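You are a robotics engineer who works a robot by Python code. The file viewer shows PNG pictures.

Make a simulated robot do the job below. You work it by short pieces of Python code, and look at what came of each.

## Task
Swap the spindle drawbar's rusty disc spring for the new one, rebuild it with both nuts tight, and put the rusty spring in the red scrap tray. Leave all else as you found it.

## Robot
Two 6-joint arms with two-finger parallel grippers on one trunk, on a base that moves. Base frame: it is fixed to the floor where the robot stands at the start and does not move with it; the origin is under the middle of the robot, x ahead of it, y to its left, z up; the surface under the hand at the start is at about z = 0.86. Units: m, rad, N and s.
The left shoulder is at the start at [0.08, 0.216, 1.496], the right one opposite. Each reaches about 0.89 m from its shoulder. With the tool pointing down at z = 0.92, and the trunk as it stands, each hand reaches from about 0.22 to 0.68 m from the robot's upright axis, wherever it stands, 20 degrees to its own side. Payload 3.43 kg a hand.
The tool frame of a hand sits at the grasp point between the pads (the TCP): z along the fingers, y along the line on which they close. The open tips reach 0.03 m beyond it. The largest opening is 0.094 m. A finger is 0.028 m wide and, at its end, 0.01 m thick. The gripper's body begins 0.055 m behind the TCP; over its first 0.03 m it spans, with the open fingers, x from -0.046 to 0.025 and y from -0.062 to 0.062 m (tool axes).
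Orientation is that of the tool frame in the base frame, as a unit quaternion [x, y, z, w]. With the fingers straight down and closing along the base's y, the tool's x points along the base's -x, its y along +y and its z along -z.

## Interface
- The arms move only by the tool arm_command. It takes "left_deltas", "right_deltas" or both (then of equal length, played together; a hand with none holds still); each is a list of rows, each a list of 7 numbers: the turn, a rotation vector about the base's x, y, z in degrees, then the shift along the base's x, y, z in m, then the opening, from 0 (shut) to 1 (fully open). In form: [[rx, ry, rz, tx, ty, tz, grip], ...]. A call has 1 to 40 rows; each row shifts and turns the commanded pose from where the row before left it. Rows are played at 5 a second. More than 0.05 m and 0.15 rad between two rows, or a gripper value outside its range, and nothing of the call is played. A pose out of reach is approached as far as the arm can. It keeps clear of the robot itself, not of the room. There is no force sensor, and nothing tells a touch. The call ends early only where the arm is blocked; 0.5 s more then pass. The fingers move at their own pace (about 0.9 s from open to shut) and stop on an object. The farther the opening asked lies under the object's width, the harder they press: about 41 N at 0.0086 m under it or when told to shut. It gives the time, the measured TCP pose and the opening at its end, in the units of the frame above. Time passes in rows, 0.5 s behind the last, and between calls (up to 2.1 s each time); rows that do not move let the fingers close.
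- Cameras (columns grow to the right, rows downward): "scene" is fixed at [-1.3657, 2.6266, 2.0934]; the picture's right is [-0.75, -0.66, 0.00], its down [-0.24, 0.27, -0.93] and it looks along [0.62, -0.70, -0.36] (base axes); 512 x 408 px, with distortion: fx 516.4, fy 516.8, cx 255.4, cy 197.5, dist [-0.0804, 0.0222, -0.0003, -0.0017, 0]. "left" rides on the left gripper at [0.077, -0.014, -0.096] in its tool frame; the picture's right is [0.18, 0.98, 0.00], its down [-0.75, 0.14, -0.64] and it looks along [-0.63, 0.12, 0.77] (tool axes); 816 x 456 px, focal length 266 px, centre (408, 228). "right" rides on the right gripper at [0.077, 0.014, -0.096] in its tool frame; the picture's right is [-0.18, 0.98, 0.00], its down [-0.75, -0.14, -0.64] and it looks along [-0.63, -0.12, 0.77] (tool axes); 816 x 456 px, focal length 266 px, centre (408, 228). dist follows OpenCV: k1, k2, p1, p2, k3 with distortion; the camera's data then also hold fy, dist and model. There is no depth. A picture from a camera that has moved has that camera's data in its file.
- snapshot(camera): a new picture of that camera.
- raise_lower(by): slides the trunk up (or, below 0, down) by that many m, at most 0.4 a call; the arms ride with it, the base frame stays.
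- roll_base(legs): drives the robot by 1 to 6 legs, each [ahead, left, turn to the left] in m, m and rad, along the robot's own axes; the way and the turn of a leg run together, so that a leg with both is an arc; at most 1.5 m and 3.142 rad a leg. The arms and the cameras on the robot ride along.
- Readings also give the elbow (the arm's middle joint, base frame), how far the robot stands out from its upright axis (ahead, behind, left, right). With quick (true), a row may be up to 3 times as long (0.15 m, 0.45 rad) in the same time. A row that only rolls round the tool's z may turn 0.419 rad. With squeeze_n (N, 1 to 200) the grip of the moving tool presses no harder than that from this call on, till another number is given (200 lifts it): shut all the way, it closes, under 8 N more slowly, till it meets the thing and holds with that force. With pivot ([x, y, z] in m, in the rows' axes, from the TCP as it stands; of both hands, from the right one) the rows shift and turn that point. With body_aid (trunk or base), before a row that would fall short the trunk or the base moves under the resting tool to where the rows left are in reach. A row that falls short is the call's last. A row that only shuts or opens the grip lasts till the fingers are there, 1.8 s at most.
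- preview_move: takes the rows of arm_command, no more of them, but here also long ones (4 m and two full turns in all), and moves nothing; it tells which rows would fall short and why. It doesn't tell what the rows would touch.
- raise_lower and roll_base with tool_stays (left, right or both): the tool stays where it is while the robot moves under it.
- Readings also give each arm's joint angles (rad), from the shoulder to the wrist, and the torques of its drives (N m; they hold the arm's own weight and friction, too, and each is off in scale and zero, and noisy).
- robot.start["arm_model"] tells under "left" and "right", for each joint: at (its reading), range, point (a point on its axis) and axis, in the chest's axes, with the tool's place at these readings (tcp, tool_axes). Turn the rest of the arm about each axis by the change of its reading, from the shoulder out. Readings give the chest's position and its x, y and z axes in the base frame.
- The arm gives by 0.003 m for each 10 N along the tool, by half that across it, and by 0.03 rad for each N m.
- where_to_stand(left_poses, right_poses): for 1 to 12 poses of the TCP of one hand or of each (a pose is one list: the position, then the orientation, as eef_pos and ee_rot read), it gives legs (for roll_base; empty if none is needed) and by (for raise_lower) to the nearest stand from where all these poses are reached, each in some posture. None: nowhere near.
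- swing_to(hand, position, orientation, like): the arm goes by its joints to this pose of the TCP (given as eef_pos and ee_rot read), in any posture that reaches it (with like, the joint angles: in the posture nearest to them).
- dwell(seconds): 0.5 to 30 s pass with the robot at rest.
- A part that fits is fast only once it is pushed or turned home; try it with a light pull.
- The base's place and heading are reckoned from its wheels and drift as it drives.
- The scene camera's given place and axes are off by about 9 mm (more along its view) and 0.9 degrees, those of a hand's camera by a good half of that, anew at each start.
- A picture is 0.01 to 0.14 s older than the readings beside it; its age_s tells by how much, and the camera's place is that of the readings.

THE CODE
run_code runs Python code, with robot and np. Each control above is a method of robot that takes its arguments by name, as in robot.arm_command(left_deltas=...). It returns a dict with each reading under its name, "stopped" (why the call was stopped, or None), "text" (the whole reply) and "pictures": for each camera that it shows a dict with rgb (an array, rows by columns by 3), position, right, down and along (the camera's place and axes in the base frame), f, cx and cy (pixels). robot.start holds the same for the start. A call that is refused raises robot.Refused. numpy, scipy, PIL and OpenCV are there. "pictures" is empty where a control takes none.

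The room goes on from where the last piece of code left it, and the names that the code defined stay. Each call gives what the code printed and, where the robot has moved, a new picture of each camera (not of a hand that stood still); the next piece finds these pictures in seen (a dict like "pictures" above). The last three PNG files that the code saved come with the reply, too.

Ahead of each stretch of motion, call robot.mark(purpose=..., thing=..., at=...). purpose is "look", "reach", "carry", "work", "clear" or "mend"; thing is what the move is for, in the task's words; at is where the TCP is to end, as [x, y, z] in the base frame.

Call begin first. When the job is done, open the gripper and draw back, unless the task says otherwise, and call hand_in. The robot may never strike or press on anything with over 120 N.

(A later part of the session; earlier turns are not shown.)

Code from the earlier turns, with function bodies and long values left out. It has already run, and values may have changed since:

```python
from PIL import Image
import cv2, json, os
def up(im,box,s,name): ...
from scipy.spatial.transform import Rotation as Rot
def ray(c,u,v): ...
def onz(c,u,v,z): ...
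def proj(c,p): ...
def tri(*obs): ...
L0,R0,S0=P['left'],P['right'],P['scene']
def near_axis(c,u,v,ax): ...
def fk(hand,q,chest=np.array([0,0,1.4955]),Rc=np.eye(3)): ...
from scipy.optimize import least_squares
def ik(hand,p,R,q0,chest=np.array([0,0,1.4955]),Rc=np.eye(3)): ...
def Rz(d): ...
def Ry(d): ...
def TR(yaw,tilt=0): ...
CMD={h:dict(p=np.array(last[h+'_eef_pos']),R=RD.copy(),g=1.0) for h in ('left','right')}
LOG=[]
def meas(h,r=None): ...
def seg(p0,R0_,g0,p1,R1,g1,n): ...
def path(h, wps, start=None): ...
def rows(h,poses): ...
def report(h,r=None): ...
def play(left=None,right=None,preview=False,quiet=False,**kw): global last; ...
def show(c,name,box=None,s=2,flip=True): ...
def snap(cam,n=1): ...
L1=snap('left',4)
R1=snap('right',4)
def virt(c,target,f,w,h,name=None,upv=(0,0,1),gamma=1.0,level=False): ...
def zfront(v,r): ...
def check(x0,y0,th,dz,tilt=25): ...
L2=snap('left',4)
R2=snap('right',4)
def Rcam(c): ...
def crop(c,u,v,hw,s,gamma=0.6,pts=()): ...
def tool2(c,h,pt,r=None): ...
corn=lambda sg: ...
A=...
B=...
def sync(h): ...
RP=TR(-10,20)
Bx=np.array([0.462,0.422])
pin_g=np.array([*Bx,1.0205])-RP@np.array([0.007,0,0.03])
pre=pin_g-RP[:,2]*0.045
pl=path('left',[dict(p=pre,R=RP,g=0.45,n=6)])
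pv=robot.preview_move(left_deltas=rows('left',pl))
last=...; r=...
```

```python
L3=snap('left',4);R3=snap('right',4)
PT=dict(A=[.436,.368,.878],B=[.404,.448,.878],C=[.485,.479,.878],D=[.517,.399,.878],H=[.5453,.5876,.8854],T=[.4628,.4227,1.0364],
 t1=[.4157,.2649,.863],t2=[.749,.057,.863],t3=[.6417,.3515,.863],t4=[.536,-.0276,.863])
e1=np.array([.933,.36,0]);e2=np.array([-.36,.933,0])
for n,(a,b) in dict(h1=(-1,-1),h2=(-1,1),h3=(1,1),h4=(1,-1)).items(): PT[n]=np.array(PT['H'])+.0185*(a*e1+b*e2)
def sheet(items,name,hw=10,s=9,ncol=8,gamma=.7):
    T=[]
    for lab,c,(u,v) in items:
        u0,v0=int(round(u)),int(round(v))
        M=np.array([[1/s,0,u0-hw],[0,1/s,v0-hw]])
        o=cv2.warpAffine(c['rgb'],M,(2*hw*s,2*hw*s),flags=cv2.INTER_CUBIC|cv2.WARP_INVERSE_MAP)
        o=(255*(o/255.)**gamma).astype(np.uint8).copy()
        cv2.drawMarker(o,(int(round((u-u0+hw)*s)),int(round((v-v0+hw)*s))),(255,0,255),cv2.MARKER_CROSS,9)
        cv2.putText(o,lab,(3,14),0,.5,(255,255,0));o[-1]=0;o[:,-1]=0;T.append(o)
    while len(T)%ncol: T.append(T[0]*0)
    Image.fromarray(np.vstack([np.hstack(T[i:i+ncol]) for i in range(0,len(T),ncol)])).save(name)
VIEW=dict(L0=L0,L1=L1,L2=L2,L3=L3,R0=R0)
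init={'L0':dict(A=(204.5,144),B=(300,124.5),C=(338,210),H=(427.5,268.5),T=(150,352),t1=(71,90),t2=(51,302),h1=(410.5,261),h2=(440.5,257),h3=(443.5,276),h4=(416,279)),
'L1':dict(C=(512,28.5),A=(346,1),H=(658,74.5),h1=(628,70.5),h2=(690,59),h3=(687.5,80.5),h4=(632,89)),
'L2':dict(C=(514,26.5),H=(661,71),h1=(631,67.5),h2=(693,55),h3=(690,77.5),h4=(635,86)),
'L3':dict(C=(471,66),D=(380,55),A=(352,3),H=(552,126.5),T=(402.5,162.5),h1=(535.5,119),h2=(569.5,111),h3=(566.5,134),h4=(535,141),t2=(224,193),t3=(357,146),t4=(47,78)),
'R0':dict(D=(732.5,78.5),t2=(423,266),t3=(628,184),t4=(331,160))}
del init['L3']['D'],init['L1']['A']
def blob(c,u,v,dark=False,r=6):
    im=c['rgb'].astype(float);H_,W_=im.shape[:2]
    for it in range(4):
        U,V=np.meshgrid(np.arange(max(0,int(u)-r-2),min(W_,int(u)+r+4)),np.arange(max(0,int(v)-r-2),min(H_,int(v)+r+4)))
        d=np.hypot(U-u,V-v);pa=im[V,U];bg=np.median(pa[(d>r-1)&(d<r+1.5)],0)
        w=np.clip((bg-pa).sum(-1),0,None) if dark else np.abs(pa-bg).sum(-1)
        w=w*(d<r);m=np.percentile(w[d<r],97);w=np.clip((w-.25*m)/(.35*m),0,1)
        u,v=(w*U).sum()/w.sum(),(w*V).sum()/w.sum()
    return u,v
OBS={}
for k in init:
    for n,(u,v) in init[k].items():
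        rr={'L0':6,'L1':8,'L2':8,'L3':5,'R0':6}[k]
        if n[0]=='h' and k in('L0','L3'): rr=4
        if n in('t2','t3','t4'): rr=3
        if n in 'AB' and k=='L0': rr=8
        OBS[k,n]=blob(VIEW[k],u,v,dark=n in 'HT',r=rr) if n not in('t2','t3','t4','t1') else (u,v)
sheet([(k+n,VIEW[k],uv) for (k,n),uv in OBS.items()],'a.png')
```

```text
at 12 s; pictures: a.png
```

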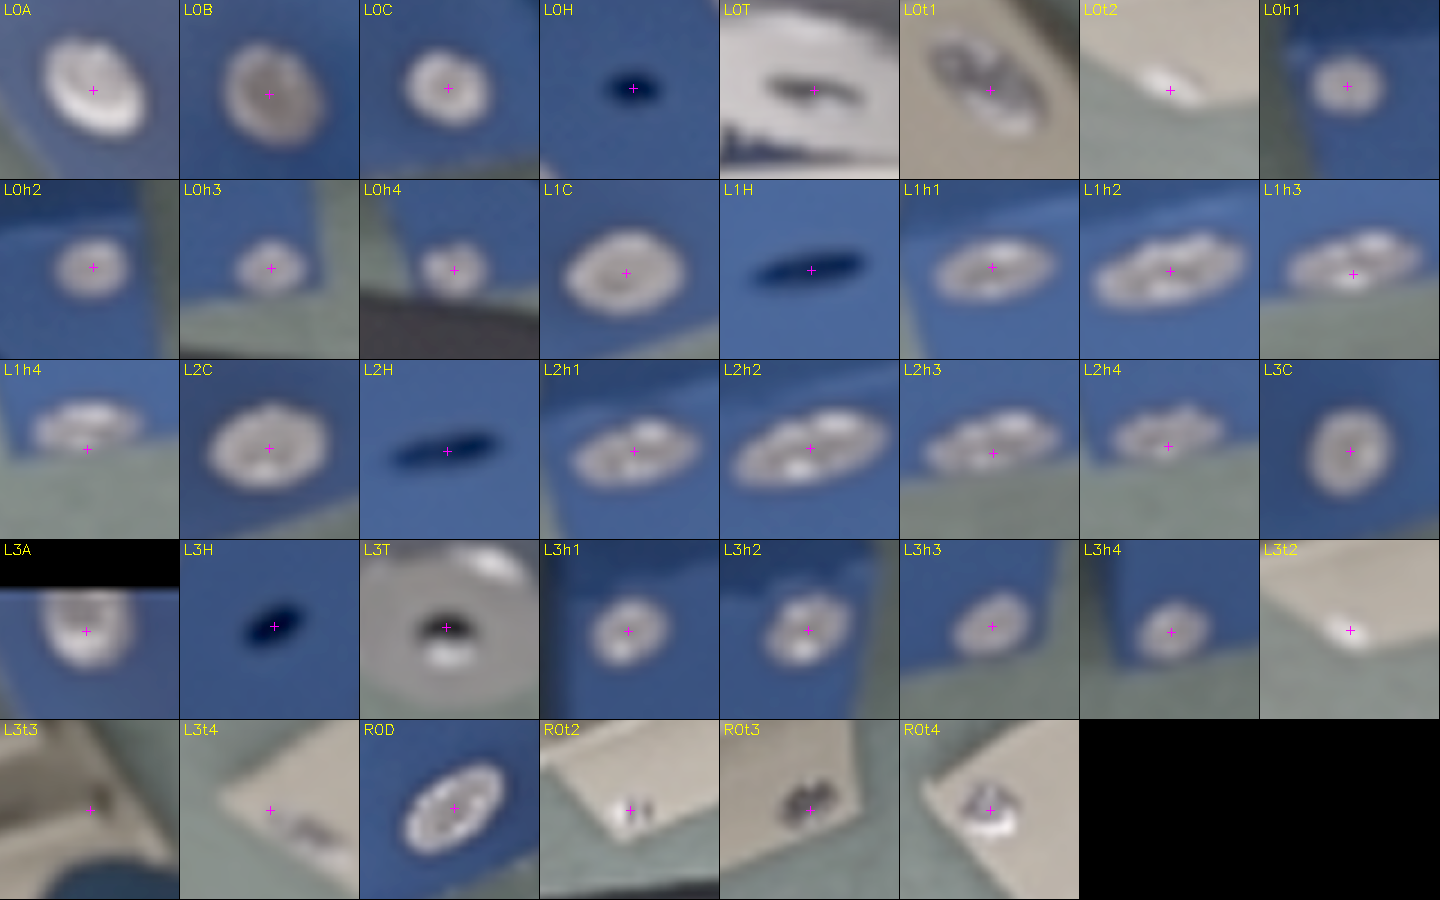

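```python
def adj(k,n,du,dv): OBS[k,n]=(OBS[k,n][0]+du,OBS[k,n][1]+dv)
adj('L1','h3',0,-1);adj('L1','h4',0,-2.3);adj('L2','h3',0,-1);adj('L2','h4',0,-1);adj('L3','A',0,-2);adj('L3','t4',3.7,2.7);adj('L0','t1',0,-.7);adj('R0','t3',-.3,-.7);adj('L3','T',.2,1.2)
del OBS['L3','t3']
SAMP=[(L0,robot.start,'left'),(R0,robot.start,'right'),(L1,LOG[0],'left'),(R1,LOG[0],'right'),(L3,last,'left'),(R3,last,'right')]
def nominal():
    M=np.diag([1,-1,1.]);ps=[];Rs=[]
    for c,rr,h in SAMP:
        p,R=meas(h,rr);a=R.T@(c['position']-p);b=R.T@Rcam(c)
        if h=='left': a=M@a;b=M@b@np.diag([-1,1,1.])
        ps.append(a);Rs.append(b)
    a=np.mean(ps,0);b=Rot.from_matrix(Rs).mean().as_matrix()
    return dict(right=(a,b),left=(M@a,M@b@np.diag([-1,1,1.]))),np.std(ps,0)
NOM,sd=nominal();print(NOM['right'],sd)
def toolpose(c,h):
    a,b=NOM[h];R=Rcam(c)@b.T;return c['position']-R@a,R
HAND=lambda k:'left' if k[0]=='L' else 'right'
STAGE=dict(L0=0,L1=0,R0=0,R1=0,L2=1,R2=1)
CAL=dict(left=np.zeros(6),right=np.zeros(6))
def mkcam(p,R,h,cal=None):
    cal=CAL[h] if cal is None else cal
    a,b=NOM[h];Rc=R@b@Rot.from_rotvec(cal[3:]).as_matrix()
    return dict(position=p+R@(a+cal[:3]),right=Rc[:,0],down=Rc[:,1],along=Rc[:,2],f=265.8,cx=407.5,cy=227.5)
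def fix(c,h):
    p,R=toolpose(c,h);o=mkcam(p,R,h);o['rgb']=c['rgb'];o['tp']=p;o['tR']=R;return o
FING=[('left',.094,(1,-1),(319.8,144.3)),('left',.094,(-1,-1),(320.7,190.5)),('left',.094,(1,1),(503.8,178.2)),('left',.094,(-1,1),(485.3,217.3)),
('right',.094,(1,-1),(319,178)),('right',.094,(-1,-1),(336,216.5)),('right',.094,(1,1),(497.7,148.2)),('right',.094,(-1,1),(495.7,194.5))]
def BA(verbose=True):
    global PTS,TIP
    names=sorted({n for k,n in OBS});views=sorted({k for k,n in OBS})
    TP={k:toolpose(VIEW[k],HAND(k)) for k in views}
    def unpack(x):
        cal=dict(left=x[:6],right=x[6:12]);dr=x[12:18].reshape(2,3);tip=x[18:22]
        pts=dict(zip(names,x[22:22+3*len(names)].reshape(-1,3)));vn=dict(zip(views,x[22+3*len(names):].reshape(-1,6)))
        return cal,dr,tip,pts,vn
    def f(x,det=False):
        cal,dr,tip,pts,vn=unpack(x);res=[];C={};D_={}
        for k in views:
            p,R=TP[k];p=p+vn[k][:3];R=Rot.from_rotvec(vn[k][3:]).as_matrix()@R
            if k in STAGE:
                d=dr[STAGE[k]];Q=Rot.from_rotvec([0,0,d[2]]).as_matrix();o=np.array([0,.15,0]);p=Q@(p-o)+o+[d[0],d[1],0];R=Q@R
            C[k]=mkcam(p,R,HAND(k),cal[HAND(k)]);res+=list(vn[k][:3]/2e-4)+list(vn[k][3:]/5e-4)
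        for (k,n),uv in OBS.items():
            e=proj(C[k],pts[n])-uv;D_[k,n]=e;res+=list(e/(.9 if n[0] in 'tT' else .4))
        for h,w,(sx,sy),uv in FING:
            e=proj(mkcam(np.zeros(3),np.eye(3),h,cal[h]),[sx*tip[0]+tip[3],sy*(w/2+tip[1]),tip[2]])-uv;D_[h,w,sx,sy]=e;res+=list(e/.6)
        for h in cal: res+=list(cal[h][:3]/.003)+list(cal[h][3:]/.006)
        res+=list((dr/[.005,.005,.01]).ravel())+list((tip-[.014,0,.03,0])/[.0005,.0005,.0015,.0005])
        for n in names: res+=list((pts[n]-PT[n])/.03)
        for grp in ('ABCD',['h1','h2','h3','h4'],['t1','t2','t3','t4']):
            z=np.array([pts[n][2] for n in grp]);res+=list((z-z.mean())/1e-4)
        res+=list((pts['A']+pts['C']-pts['B']-pts['D'])/1e-4)+list(((pts['A']+pts['C'])/2-pts['T'])[:2]/4e-4)
        res+=list((sum(pts['h%d'%i] for i in (1,2,3,4))/4-pts['H'])[:2]/1e-4)
        return D_ if det else np.array(res)
    x0=np.r_[np.zeros(18),.014,0,.03,0,np.ravel([PT[n] for n in names]),np.zeros(6*len(views))]
    s=least_squares(f,x0,x_scale=1e-3,loss='soft_l1');cal,dr,tip,pts,vn=unpack(s.x)
    sd=np.sqrt(np.diag(np.linalg.inv(s.jac.T@s.jac)));cs,ds,ts,ps,_=unpack(sd)
    CAL.update(cal);PTS=pts;TIP=tip
    if verbose:
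        for h in cal: print(h,np.round(cal[h]*1e3,2),'+-',np.round(cs[h]*1e3,2))
        print('drift',dr.ravel(),'tip',tip,ts)
        for n in names: print(n,pts[n],np.round(ps[n]*1e3,2))
        print({k:np.round(e,1).tolist() for k,e in f(s.x,True).items() if np.abs(e).max()>.7}, 'cost',s.cost)
BA()
sheet([('L3',L3,proj(mkcam(np.zeros(3),np.eye(3),'left'),[sx*TIP[0]+TIP[3],sy*(.043/2+TIP[1]),TIP[2]])) for sx in (1,-1) for sy in (1,-1)],'a.png',hw=15,s=10,ncol=4)
```

```text
(array([ 0.0764,  0.0136, -0.096 ]), array([[-0.1838, -0.7537, -0.631 ],
       [ 0.983 , -0.1404, -0.1186],
       [ 0.0008, -0.642 ,  0.7667]])) [0.001  0.0004 0.0005]
left [-2.47 -1.66  1.83 -7.47 -0.05 -9.6 ] +- [0.71 0.52 0.61 3.4  3.16 1.52]
right [ 0.38  0.04 -1.94 -3.71  0.02 -6.62] +- [0.92 0.67 0.85 4.94 3.56 1.98]
drift [-0.0006 -0.0038 -0.0046 -0.0016  0.0005 -0.0037] tip [0.0135 0.0006 0.0301 0.0003] [0.0002 0.0004 0.0012 0.0006]
A [0.4402 0.3608 0.8804] [0.88 0.68 1.04]
B [0.4086 0.4407 0.8804] [0.94 0.65 1.04]
C [0.4884 0.4721 0.8804] [1.01 0.6  1.03]
D [0.5201 0.3922 0.8804] [1.11 0.78 1.03]
H [0.55   0.5787 0.8857] [1.25 1.22 1.25]
T [0.4644 0.4166 1.0375] [0.93 0.55 0.7 ]
h1 [0.5403 0.5566 0.8866] [1.25 1.07 1.24]
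h2 [0.528  0.5883 0.8866] [1.14 1.22 1.24]
h3 [0.5597 0.6006 0.8866] [1.32 1.4  1.24]
h4 [0.5722 0.569  0.8866] [1.44 1.25 1.24]
t1 [0.4203 0.2612 0.8666] [1.48 2.26 2.56]
t2 [0.7549 0.0514 0.8666] [3.24 2.07 2.56]
t3 [0.6394 0.3428 0.8666] [2.43 2.54 2.56]
t4 [ 0.536  -0.0345  0.8666] [1.83 1.95 2.56]
{('right', 0.094, -1, 1): [0.2, -1.1]} cost 10.921467545200487
at 12 s; pictures: a.png
```

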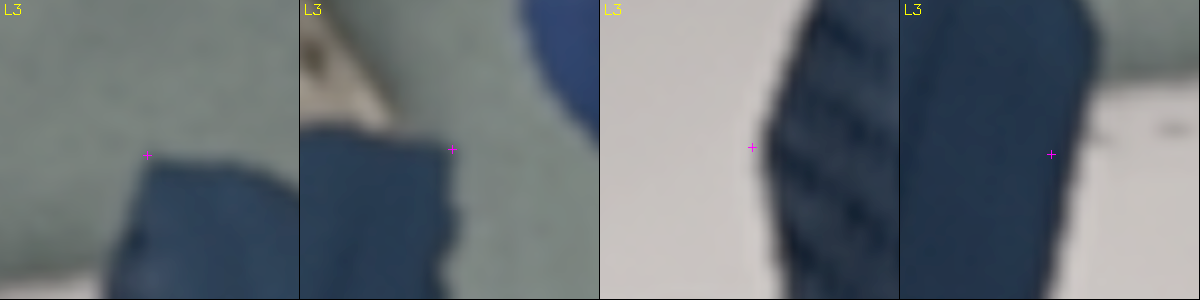

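```python
Bx=((PTS['A']+PTS['C'])/2)[:2]
def drifted(c,h,d):
    p,R=toolpose(c,h);Q=Rot.from_rotvec([0,0,d[2]]).as_matrix();o=np.array([0,.15,0])
    o_=mkcam(Q@(p-o)+o+[d[0],d[1],0],Q@R,h);o_['rgb']=c['rgb'];return o_
L1c=drifted(L1,'left',[-0.0006,-0.0038,-0.0046]);L2c=drifted(L2,'left',[-0.0016,0.0005,-0.0037]);L3c=fix(L3,'left')
def circ(cen,r,z=None,n=120,R=np.eye(3)):
    t=np.linspace(0,2*np.pi,n);c=np.array([cen[0],cen[1],cen[2] if z is None else z])
    return c+np.c_[r*np.cos(t),r*np.sin(t),0*t]@R.T
def draw(V,curves,name=None,col=(255,0,255),step=2):
    im=V['rgb'].copy()
    for cv in curves:
        for u,v in proj(V,cv)[::step]:
            if np.isfinite(u) and 0<=u<im.shape[1] and 0<=v<im.shape[0]: cv2.circle(im,(int(round(u)),int(round(v))),1,col,-1)
    if name: Image.fromarray(im).save(name)
    return im
V=virt(L1c,[*Bx,0.985],2000,760,1200,gamma=.7,level=True)
D=np.linalg.norm(V['position'][:2]-Bx);print(D,V['position'])
MODEL=[(.0075,1.0365),(.0075,1.0185),(.0175,1.0165),(.0175,1.0025),(.0165,.9955),(.024,.9955),(.024,.9805),(.028,.9805),(.028,.9685),(.028,.9445),(.028,.9335)]
a=draw(V,[circ(Bx,r,z) for r,z in MODEL],step=3)
Image.fromarray(np.hstack([a,V['rgb']])).save('a.png')
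V3=virt(L3c,[*Bx,1.0],1600,760,900,gamma=.7)
Image.fromarray(np.hstack([draw(V3,[circ(Bx,r,z) for r,z in MODEL],step=3),V3['rgb']])).save('b.png')
```

```text
0.2042569193636231 [0.2807 0.5058 1.0174]
at 12 s; pictures: a.png, b.png
```

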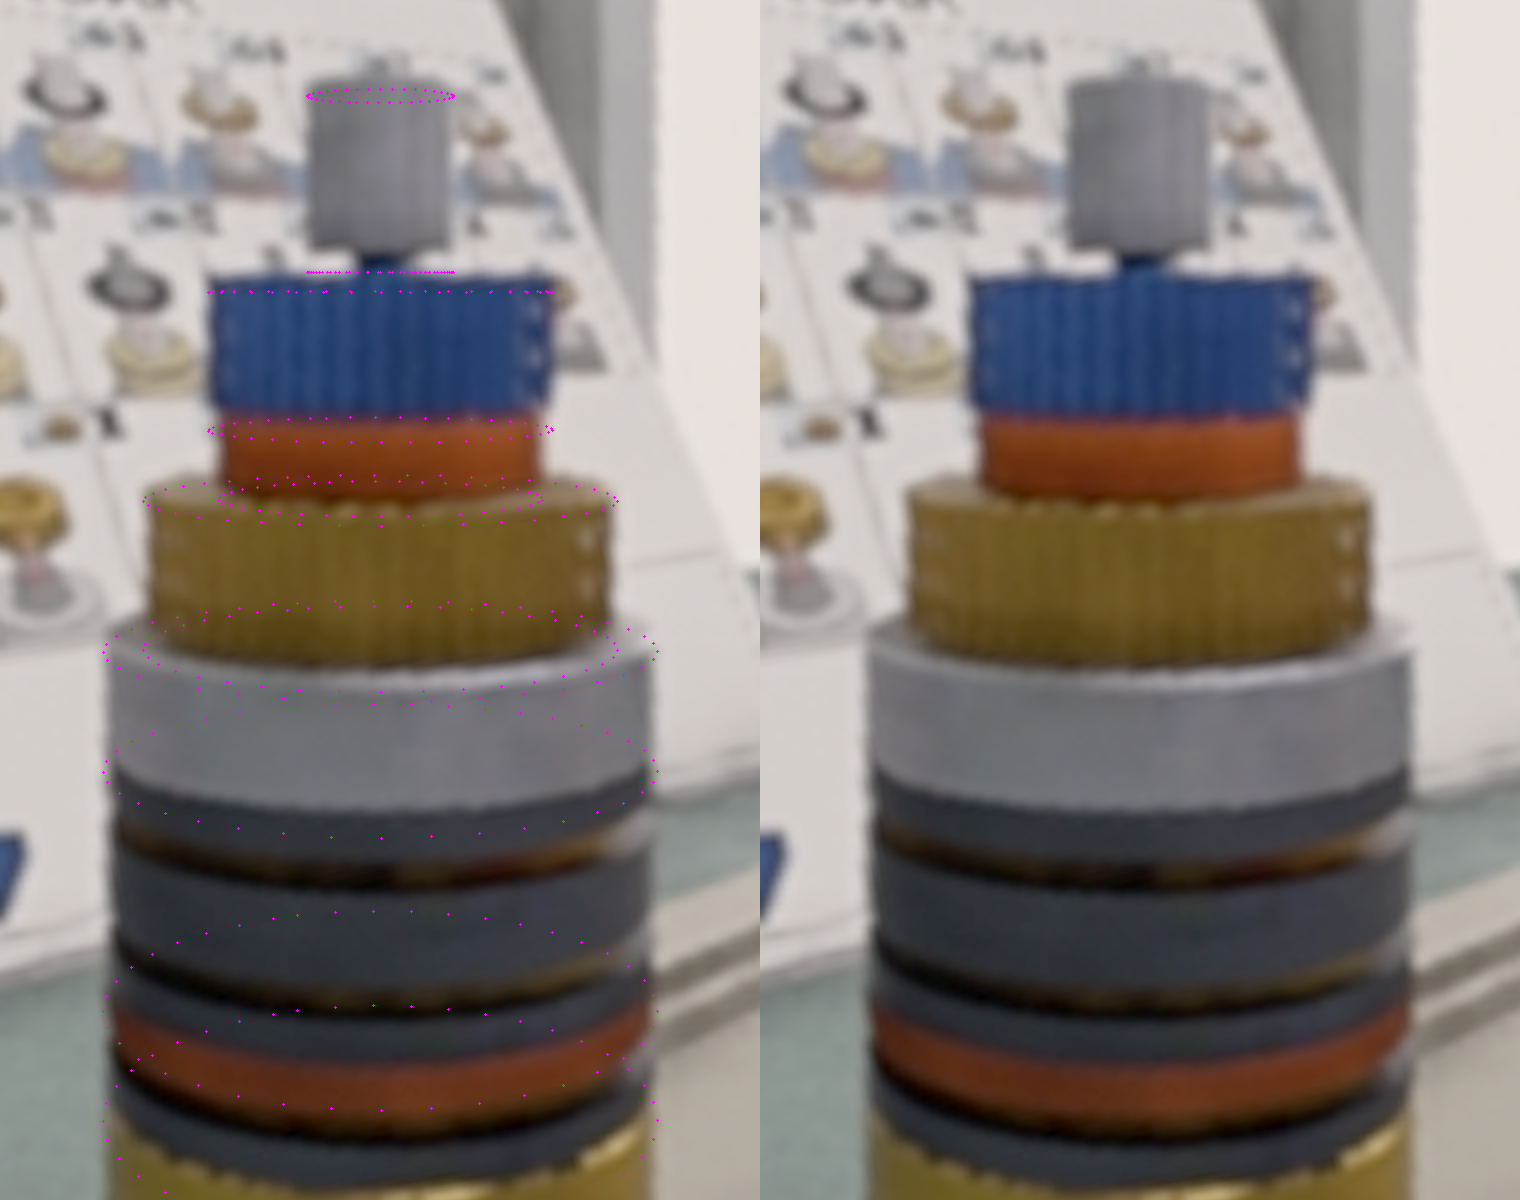

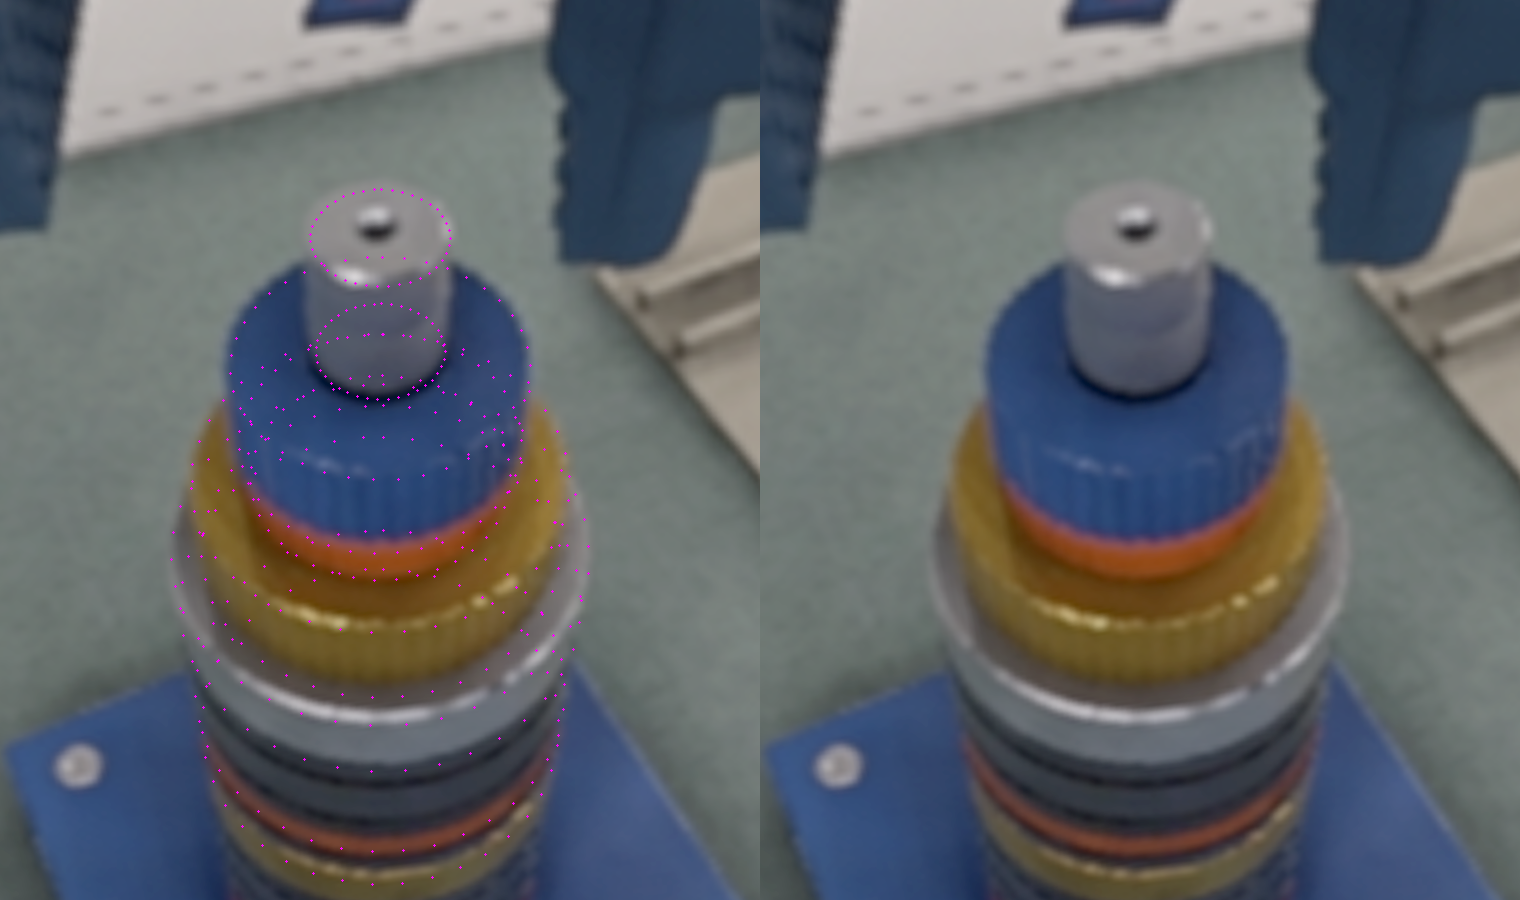

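```python
def zf(v,r): return V['position'][2]-(v-V['cy'])/V['f']*(D-r)
print({n:round(zf(v,r_),4) for n,v,r_ in [('pin top',78,.0075),('pin bot',251,.0075),('blue top',279,.0175),('blue bot',422,.0175),('orange bot',502,.0163),('gold top',508,.0235),('gold bot',668,.0235),('silver top',680,.0275),('silver bot',812,.0275),('15 bot',860,.0275),('14 top',892,.0275),('13 bot',993,.0275),('12 top',1022,.0275),('11 top',1068,.0275),('11 bot',1120,.0275),('10 top',1145,.0275),('spacer top',1190,.0275)]})
def look(h,n=3,key=None,pr=True):
    c=snap(h,n)
    if not any(s[1] is last and s[2]==h for s in SAMP): SAMP.append((c,last,h))
    if key: VIEW[key]=c
    o=fix(c,h);o['raw']=c
    if pr: print(h,'true p',o['tp'],'-cmd mm',np.round((o['tp']-CMD[h]['p'])*1e3,2),'rot deg',np.round(Rot.from_matrix(o['tR']@CMD[h]['R'].T).as_rotvec(degrees=True),2))
    return o
for h,c in (('left',L3),('right',R3)):
    CMD[h]['p'],CMD[h]['R']=toolpose(c,h)
pin_g=np.array([*Bx,1.023])-RP@np.array([0.007,0,0.03])
print(pin_g)
robot.mark(purpose='reach',thing='pin on top of the drawbar',at=list(map(float,pin_g)))
pl=path('left',[dict(p=pin_g-RP[:,2]*0.02,R=RP,g=0.36,n=2),dict(p=pin_g,n=2)])
r=play(pl)
L4=look('left',key='L4')
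V4=virt(L4,[*Bx,1.02],1400,900,800,gamma=.7)
draw(V4,[circ(Bx,.0075,1.0375),circ(Bx,.0175,1.0178)],'a.png',step=3);
```

```text
{'pin top': np.float64(1.0375), 'pin bot': np.float64(1.0205), 'blue top': np.float64(1.0177), 'blue bot': np.float64(1.0044), 'orange bot': np.float64(0.9968), 'gold top': np.float64(0.997), 'gold bot': np.float64(0.9826), 'silver top': np.float64(0.9823), 'silver bot': np.float64(0.9706), '15 bot': np.float64(0.9664), '14 top': np.float64(0.9636), '13 bot': np.float64(0.9546), '12 top': np.float64(0.9521), '11 top': np.float64(0.948), '11 bot': np.float64(0.9434), '10 top': np.float64(0.9412), 'spacer top': np.float64(0.9372)}
[0.4607 0.4171 1.0536]
left p [0.4615 0.4177 1.0529] err mm [ 0.8  0.6 -0.7] rot err deg [ 0.11 -0.01  0.12] w 0.0337 q [-0.113, 0.052, 0.0, 2.115, -0.002, -1.817, 0.005] tau [-1.16, 14.64, 0.82, 5.61, 0.09, 0.25, -0.04]
left true p [0.4608 0.4174 1.0532] -cmd mm [ 0.1   0.34 -0.35] rot deg [-0.06  0.03  0.03]
at 14 s; pictures: scene, left, a.png
```

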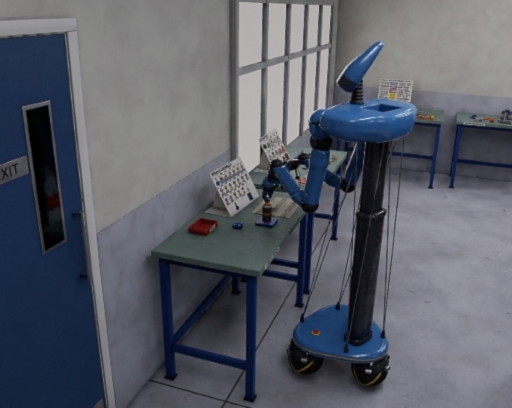

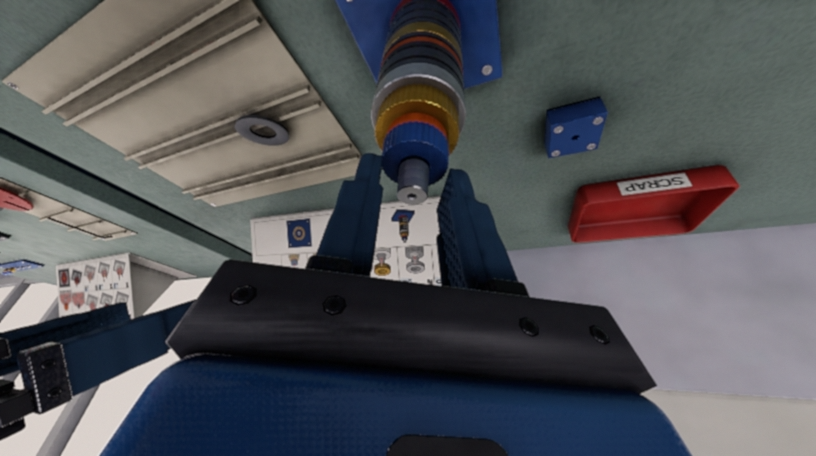

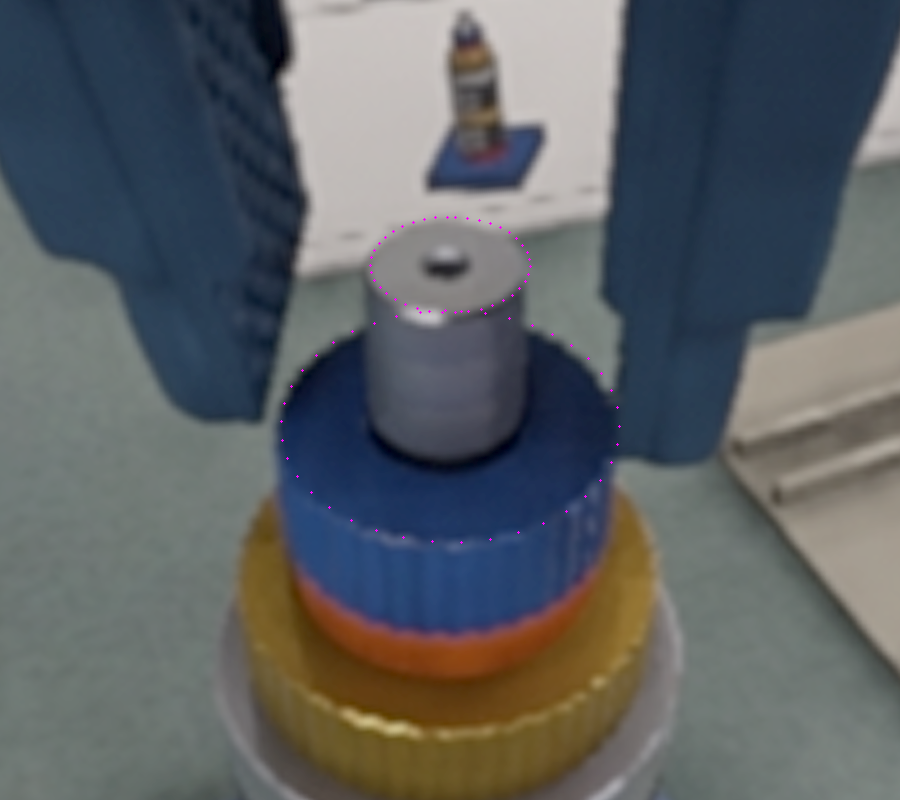

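```python
robot.mark(purpose='work',thing='pull the pin out of the drawbar',at=list(map(float,pin_g+[0,0,0.03])))
r=play(path('left',[dict(g=0,n=1)]),squeeze_n=30)
L5=look('left');pin_home=(L5['tp'].copy(),L5['tR'].copy())
r=play(path('left',[dict(p=pin_g+[0,0,0.005],n=2)]))
L6=look('left')
a=draw(virt(L5,[*Bx,1.02],1400,700,800,gamma=.7),[circ(Bx,.0075,1.0375),circ(Bx,.0175,1.0178)],step=3)
b=draw(virt(L6,[*Bx,1.02],1400,700,800,gamma=.7),[circ(Bx,.0075,1.0425),circ(Bx,.0175,1.0178)],step=3)
Image.fromarray(np.hstack([a,b])).save('a.png')
```

```text
left p [0.4615 0.4173 1.053 ] err mm [ 0.8  0.2 -0.6] rot err deg [ 0.11 -0.01  0.12] w 0.0147 q [-0.113, 0.052, 0.0, 2.115, -0.003, -1.819, 0.005] tau [-1.52, 14.31, 0.66, 5.21, 0.11, 0.22, -0.03]
left true p [0.4607 0.4171 1.0533] -cmd mm [ 0.    0.02 -0.25] rot deg [-0.02  0.02  0.04]
left p [0.4616 0.417  1.0553] err mm [ 0.9 -0.1 -3.3] rot err deg [0.13 0.21 0.11] w 0.0147 q [-0.113, 0.058, 0.0, 2.117, -0.002, -1.829, 0.005] tau [-1.3, 21.02, 0.4, 7.9, -0.17, 1.32, -0.05]
left true p [0.4618 0.4171 1.0563] -cmd mm [ 1.11 -0.03 -2.24] rot deg [-0.08  0.29  0.11]
at 17 s; pictures: scene, left, a.png
```

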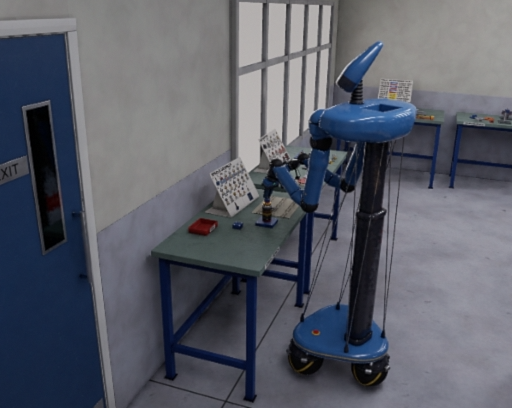

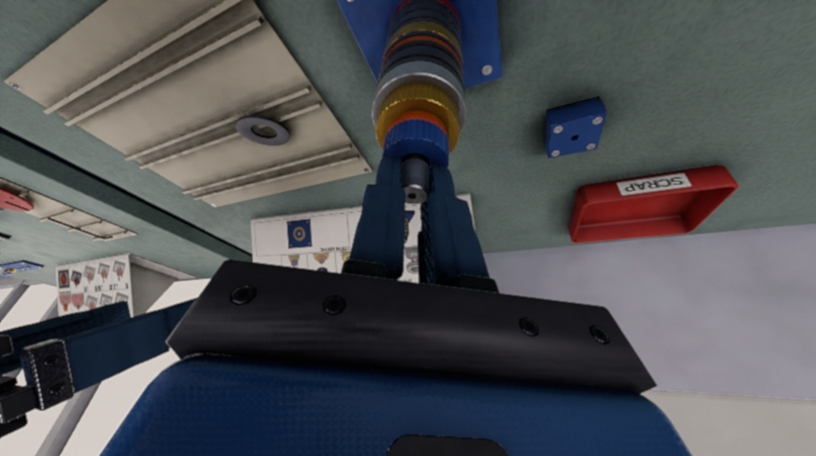

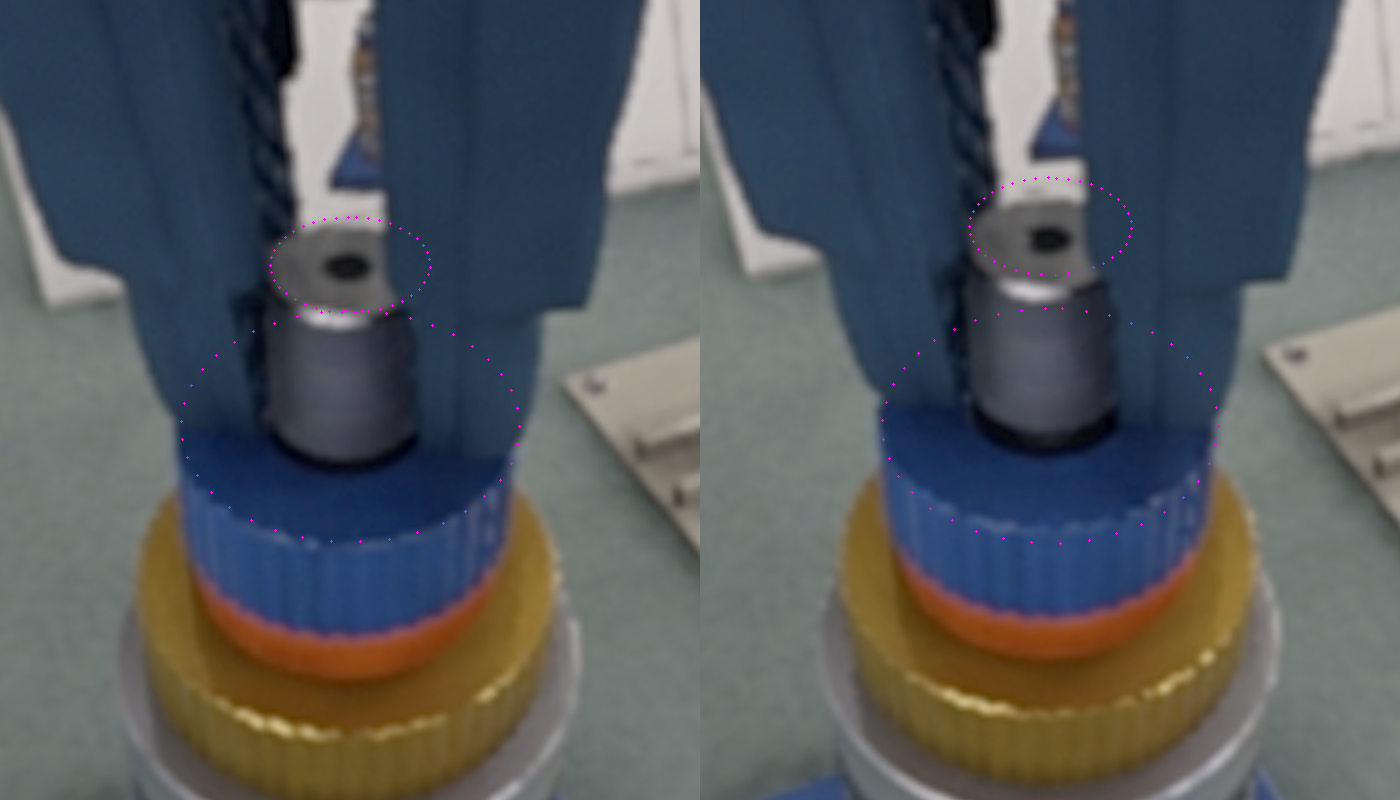

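```python
r=play(path('left',[dict(p=pin_g+[0,0,0.009],n=2)]))
L7=look('left')
b=draw(virt(L7,[*Bx,1.02],1400,700,800,gamma=.7),[circ(Bx,.0075,1.0465),circ(Bx,.0175,1.0178)],step=3)
Image.fromarray(np.hstack([a,b])).save('a.png')
```

```text
left p [0.4615 0.4168 1.0631] err mm [ 0.8 -0.3  0.5] rot err deg [ 0.11 -0.01  0.12] w 0.0147 q [-0.113, 0.068, 0.0, 2.129, -0.002, -1.85, 0.005] tau [-1.31, 17.24, 0.63, 6.34, -0.1, 0.98, -0.05]
left true p [0.4617 0.4169 1.0645] -cmd mm [ 1.05 -0.23  1.91] rot deg [ 0.   -0.01  0.17]
at 17 s; pictures: scene, left, a.png
```

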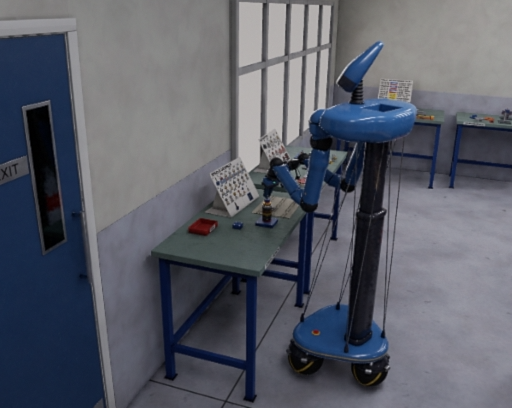

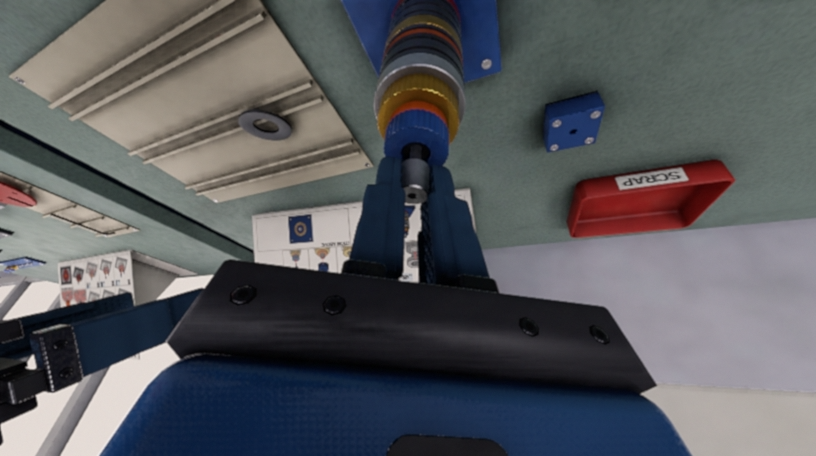

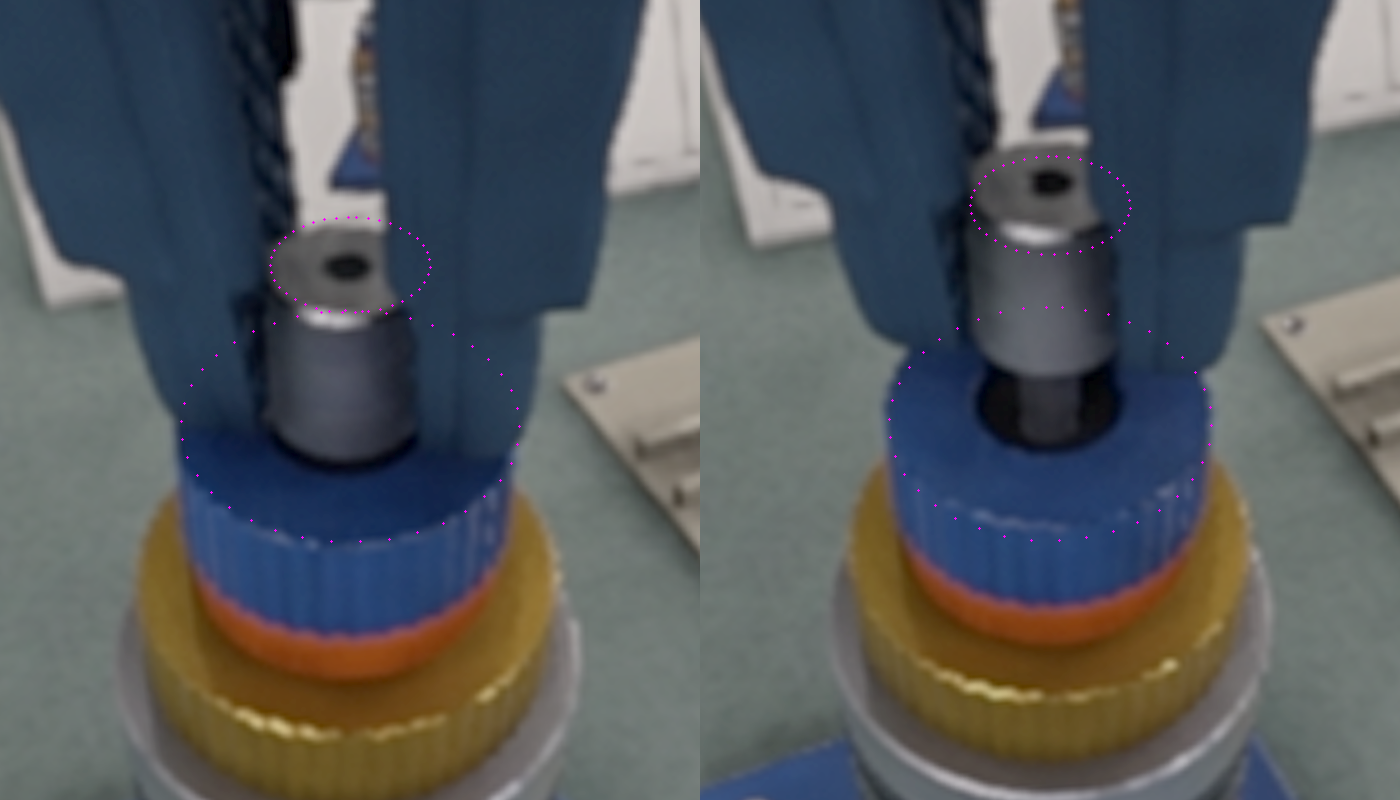

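```python
robot.mark(purpose='carry',thing='pin to its holder block',at=[0.546,0.578,0.925])
r=play(path('left',[dict(p=pin_g+[0,0,0.036],n=3)]))
L8=look('left',key='L8')
V8=virt(L8,[*Bx,1.035],1400,900,900,gamma=.7)
draw(V8,[circ(Bx,.0075,1.0735),circ(Bx,.0175,1.0178)],'a.png',step=3);
```

```text
left p [0.461  0.4176 1.0891] err mm [ 0.3  0.5 -0.5] rot err deg [ 0.11 -0.01  0.12] w 0.0147 q [-0.115, 0.106, 0.0, 2.182, -0.003, -1.937, 0.005] tau [-0.98, 15.9, 0.62, 4.81, 0.11, 0.17, -0.06]
left true p [0.4602 0.4171 1.0893] -cmd mm [-0.49 -0.03 -0.28] rot deg [-0.09 -0.07  0.06]
at 18 s; pictures: scene, left, a.png
```

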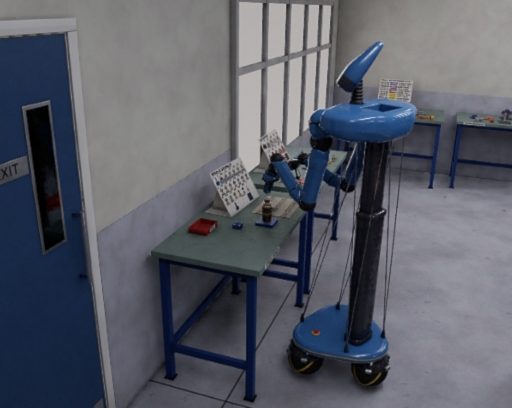

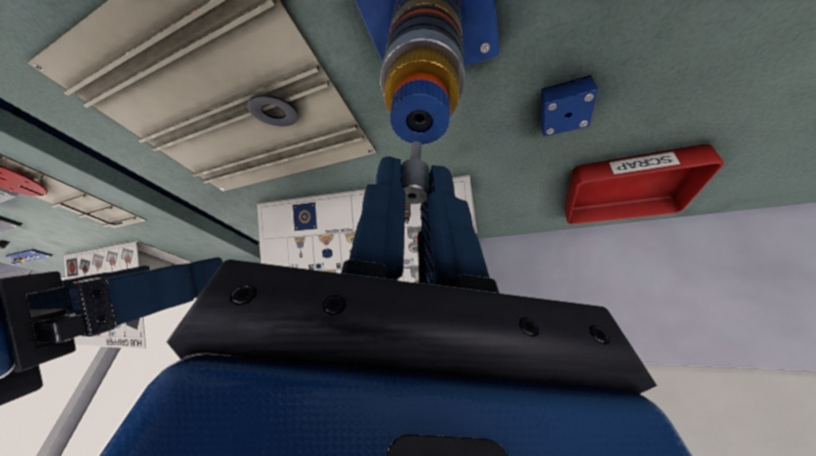

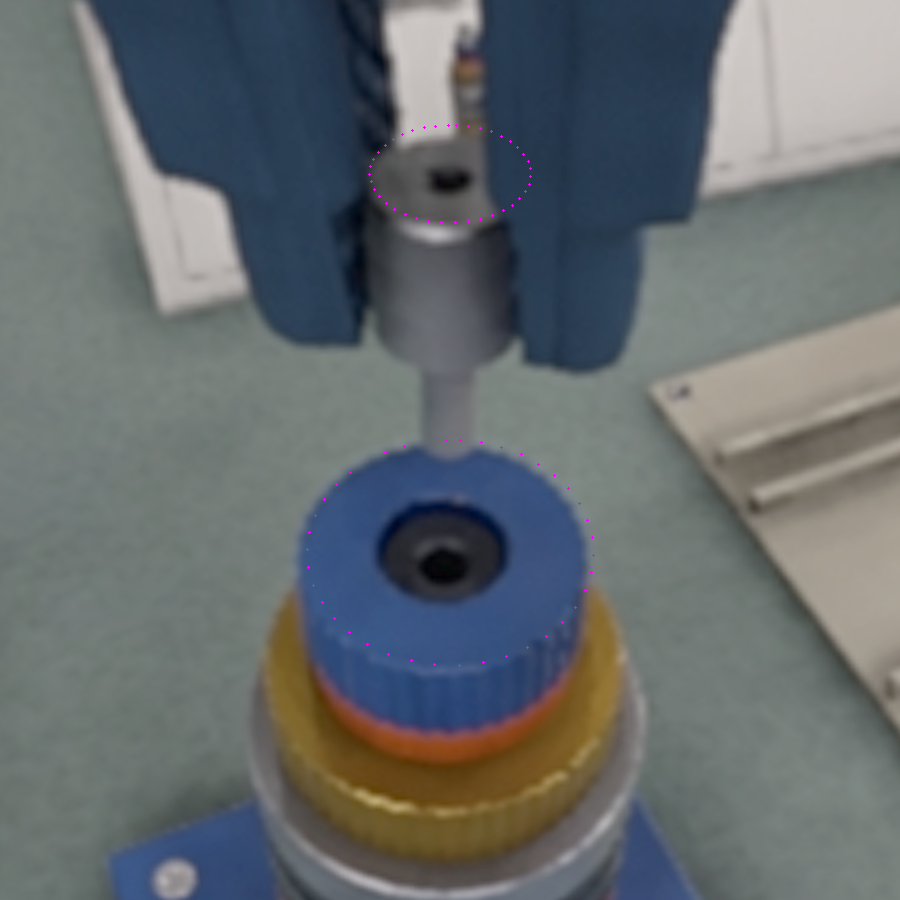

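```python
# in-hand views: camera placed at the nominal grasp pose
def inhand(c,h,p,R):
    o=mkcam(p,R,h);o['rgb']=c['rgb'];return o
ims=[]
for c in (L4,L5,L6,L7,L8):
    Vh=virt(inhand(c,'left',pin_g,RP),[*Bx,1.02],2200,320,720,gamma=.7)
    ims.append(draw(Vh,[circ(Bx,.0075,1.0375),circ(Bx,.0075,1.0205),circ(Bx,.003,1.0025,n=40)],step=4))
Image.fromarray(np.hstack(ims)).save('a.png')
R4=look('right')
print(tri((L3c,552.2,126.6),(L8,568,114.5)))
```

```text
right true p [0.5755 0.1951 1.0983] -cmd mm [ 0.32 -1.22 -2.77] rot deg [-0.11  0.05 -0.01]
(array([0.5425, 0.5741, 0.895 ]), [array([-0.2343, -0.2932]), array([0.2495, 0.3108])])
at 18 s; pictures: a.png
```

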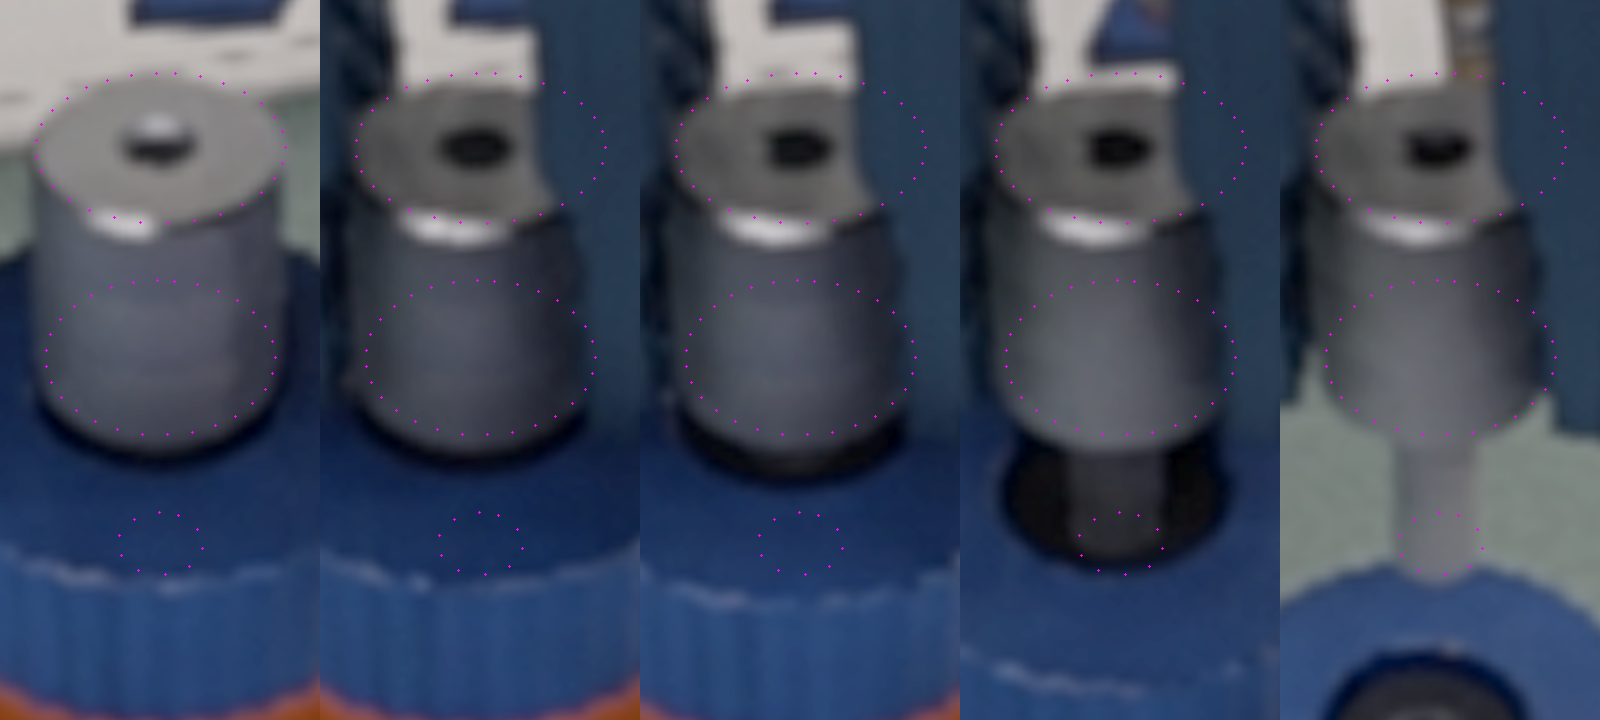

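```python
def bez(P_,n,ease=True):
    P_=[np.array(x,float) for x in P_]
    def ev(t):
        Q=P_
        while len(Q)>1: Q=[(1-t)*a+t*b for a,b in zip(Q,Q[1:])]
        return Q[0]
    ts=np.linspace(0,1,200);pts=np.array([ev(t) for t in ts]);s=np.r_[0,np.cumsum(np.linalg.norm(np.diff(pts,axis=0),axis=1))];s/=s[-1]
    k=np.arange(1,n+1)/n
    if ease: k=0.45*k+0.55*(3*k*k-2*k**3)
    return [np.array([np.interp(x,s,pts[:,i]) for i in range(3)]) for x in k],k
def curve(h,ctrl,R=None,g=None,n=None,v=0.032,rspan=(0,1),gspan=(0,1),start=None):
    p0,R0_,g0=start or (CMD[h]['p'],CMD[h]['R'],CMD[h]['g']);R=R0_ if R is None else R;g=g0 if g is None else g
    rv=Rot.from_matrix(R@R0_.T).as_rotvec()
    if n is None:
        pts,_=bez([p0]+list(ctrl),50,False);Ln=np.linalg.norm(np.diff([p0]+pts,axis=0),axis=1).sum()
        n=int(max(2,np.ceil(Ln/v),np.ceil(np.linalg.norm(rv)/0.14/(rspan[1]-rspan[0]))))
    pts,k=bez([p0]+list(ctrl),n);u=np.arange(1,n+1)/n
    fr=np.clip((u-rspan[0])/(rspan[1]-rspan[0]),0,1);fg=np.clip((u-gspan[0])/(gspan[1]-gspan[0]),0,1)
    return [(p,Rot.from_rotvec(rv*a).as_matrix()@R0_,g0+(g-g0)*b) for p,a,b in zip(pts,fr,fg)]
tip_off=np.array([*Bx,1.001])-pin_g   # pin tip from the TCP, base axes
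Hh=PTS['H'].copy()
hov=Hh+[0,0,0.006]-tip_off;print(hov)
pl=curve('left',[[0.50,0.50,1.10],[hov[0],hov[1],1.06],hov],v=0.028)
r=play(pl)
L9=look('left',key='L9')
V9=virt(L9,Hh+[0,0,.008],2000,1000,1000,gamma=.7)
draw(V9,[circ(Hh,.003,n=40),circ(Hh+[0,0,.006],.002,n=40)]+[circ(PTS['h%d'%i],.004,n=40) for i in (1,2,3,4)],'a.png',step=2);
```

```text
[0.5464 0.5793 0.9443]
left p [0.5468 0.5794 0.9437] err mm [ 0.4  0.1 -0.6] rot err deg [ 0.11 -0.01  0.12] w 0.0147 q [0.305, 0.211, 0.0, 1.555, 0.138, -1.445, -0.407] tau [-1.55, 20.44, 0.42, 5.82, 0.12, 0.31, -0.01]
left true p [0.5462 0.5795 0.9444] -cmd mm [-0.16  0.18  0.1 ] rot deg [-0.08 -0.1   0.02]
at 21 s; pictures: scene, left, a.png
```

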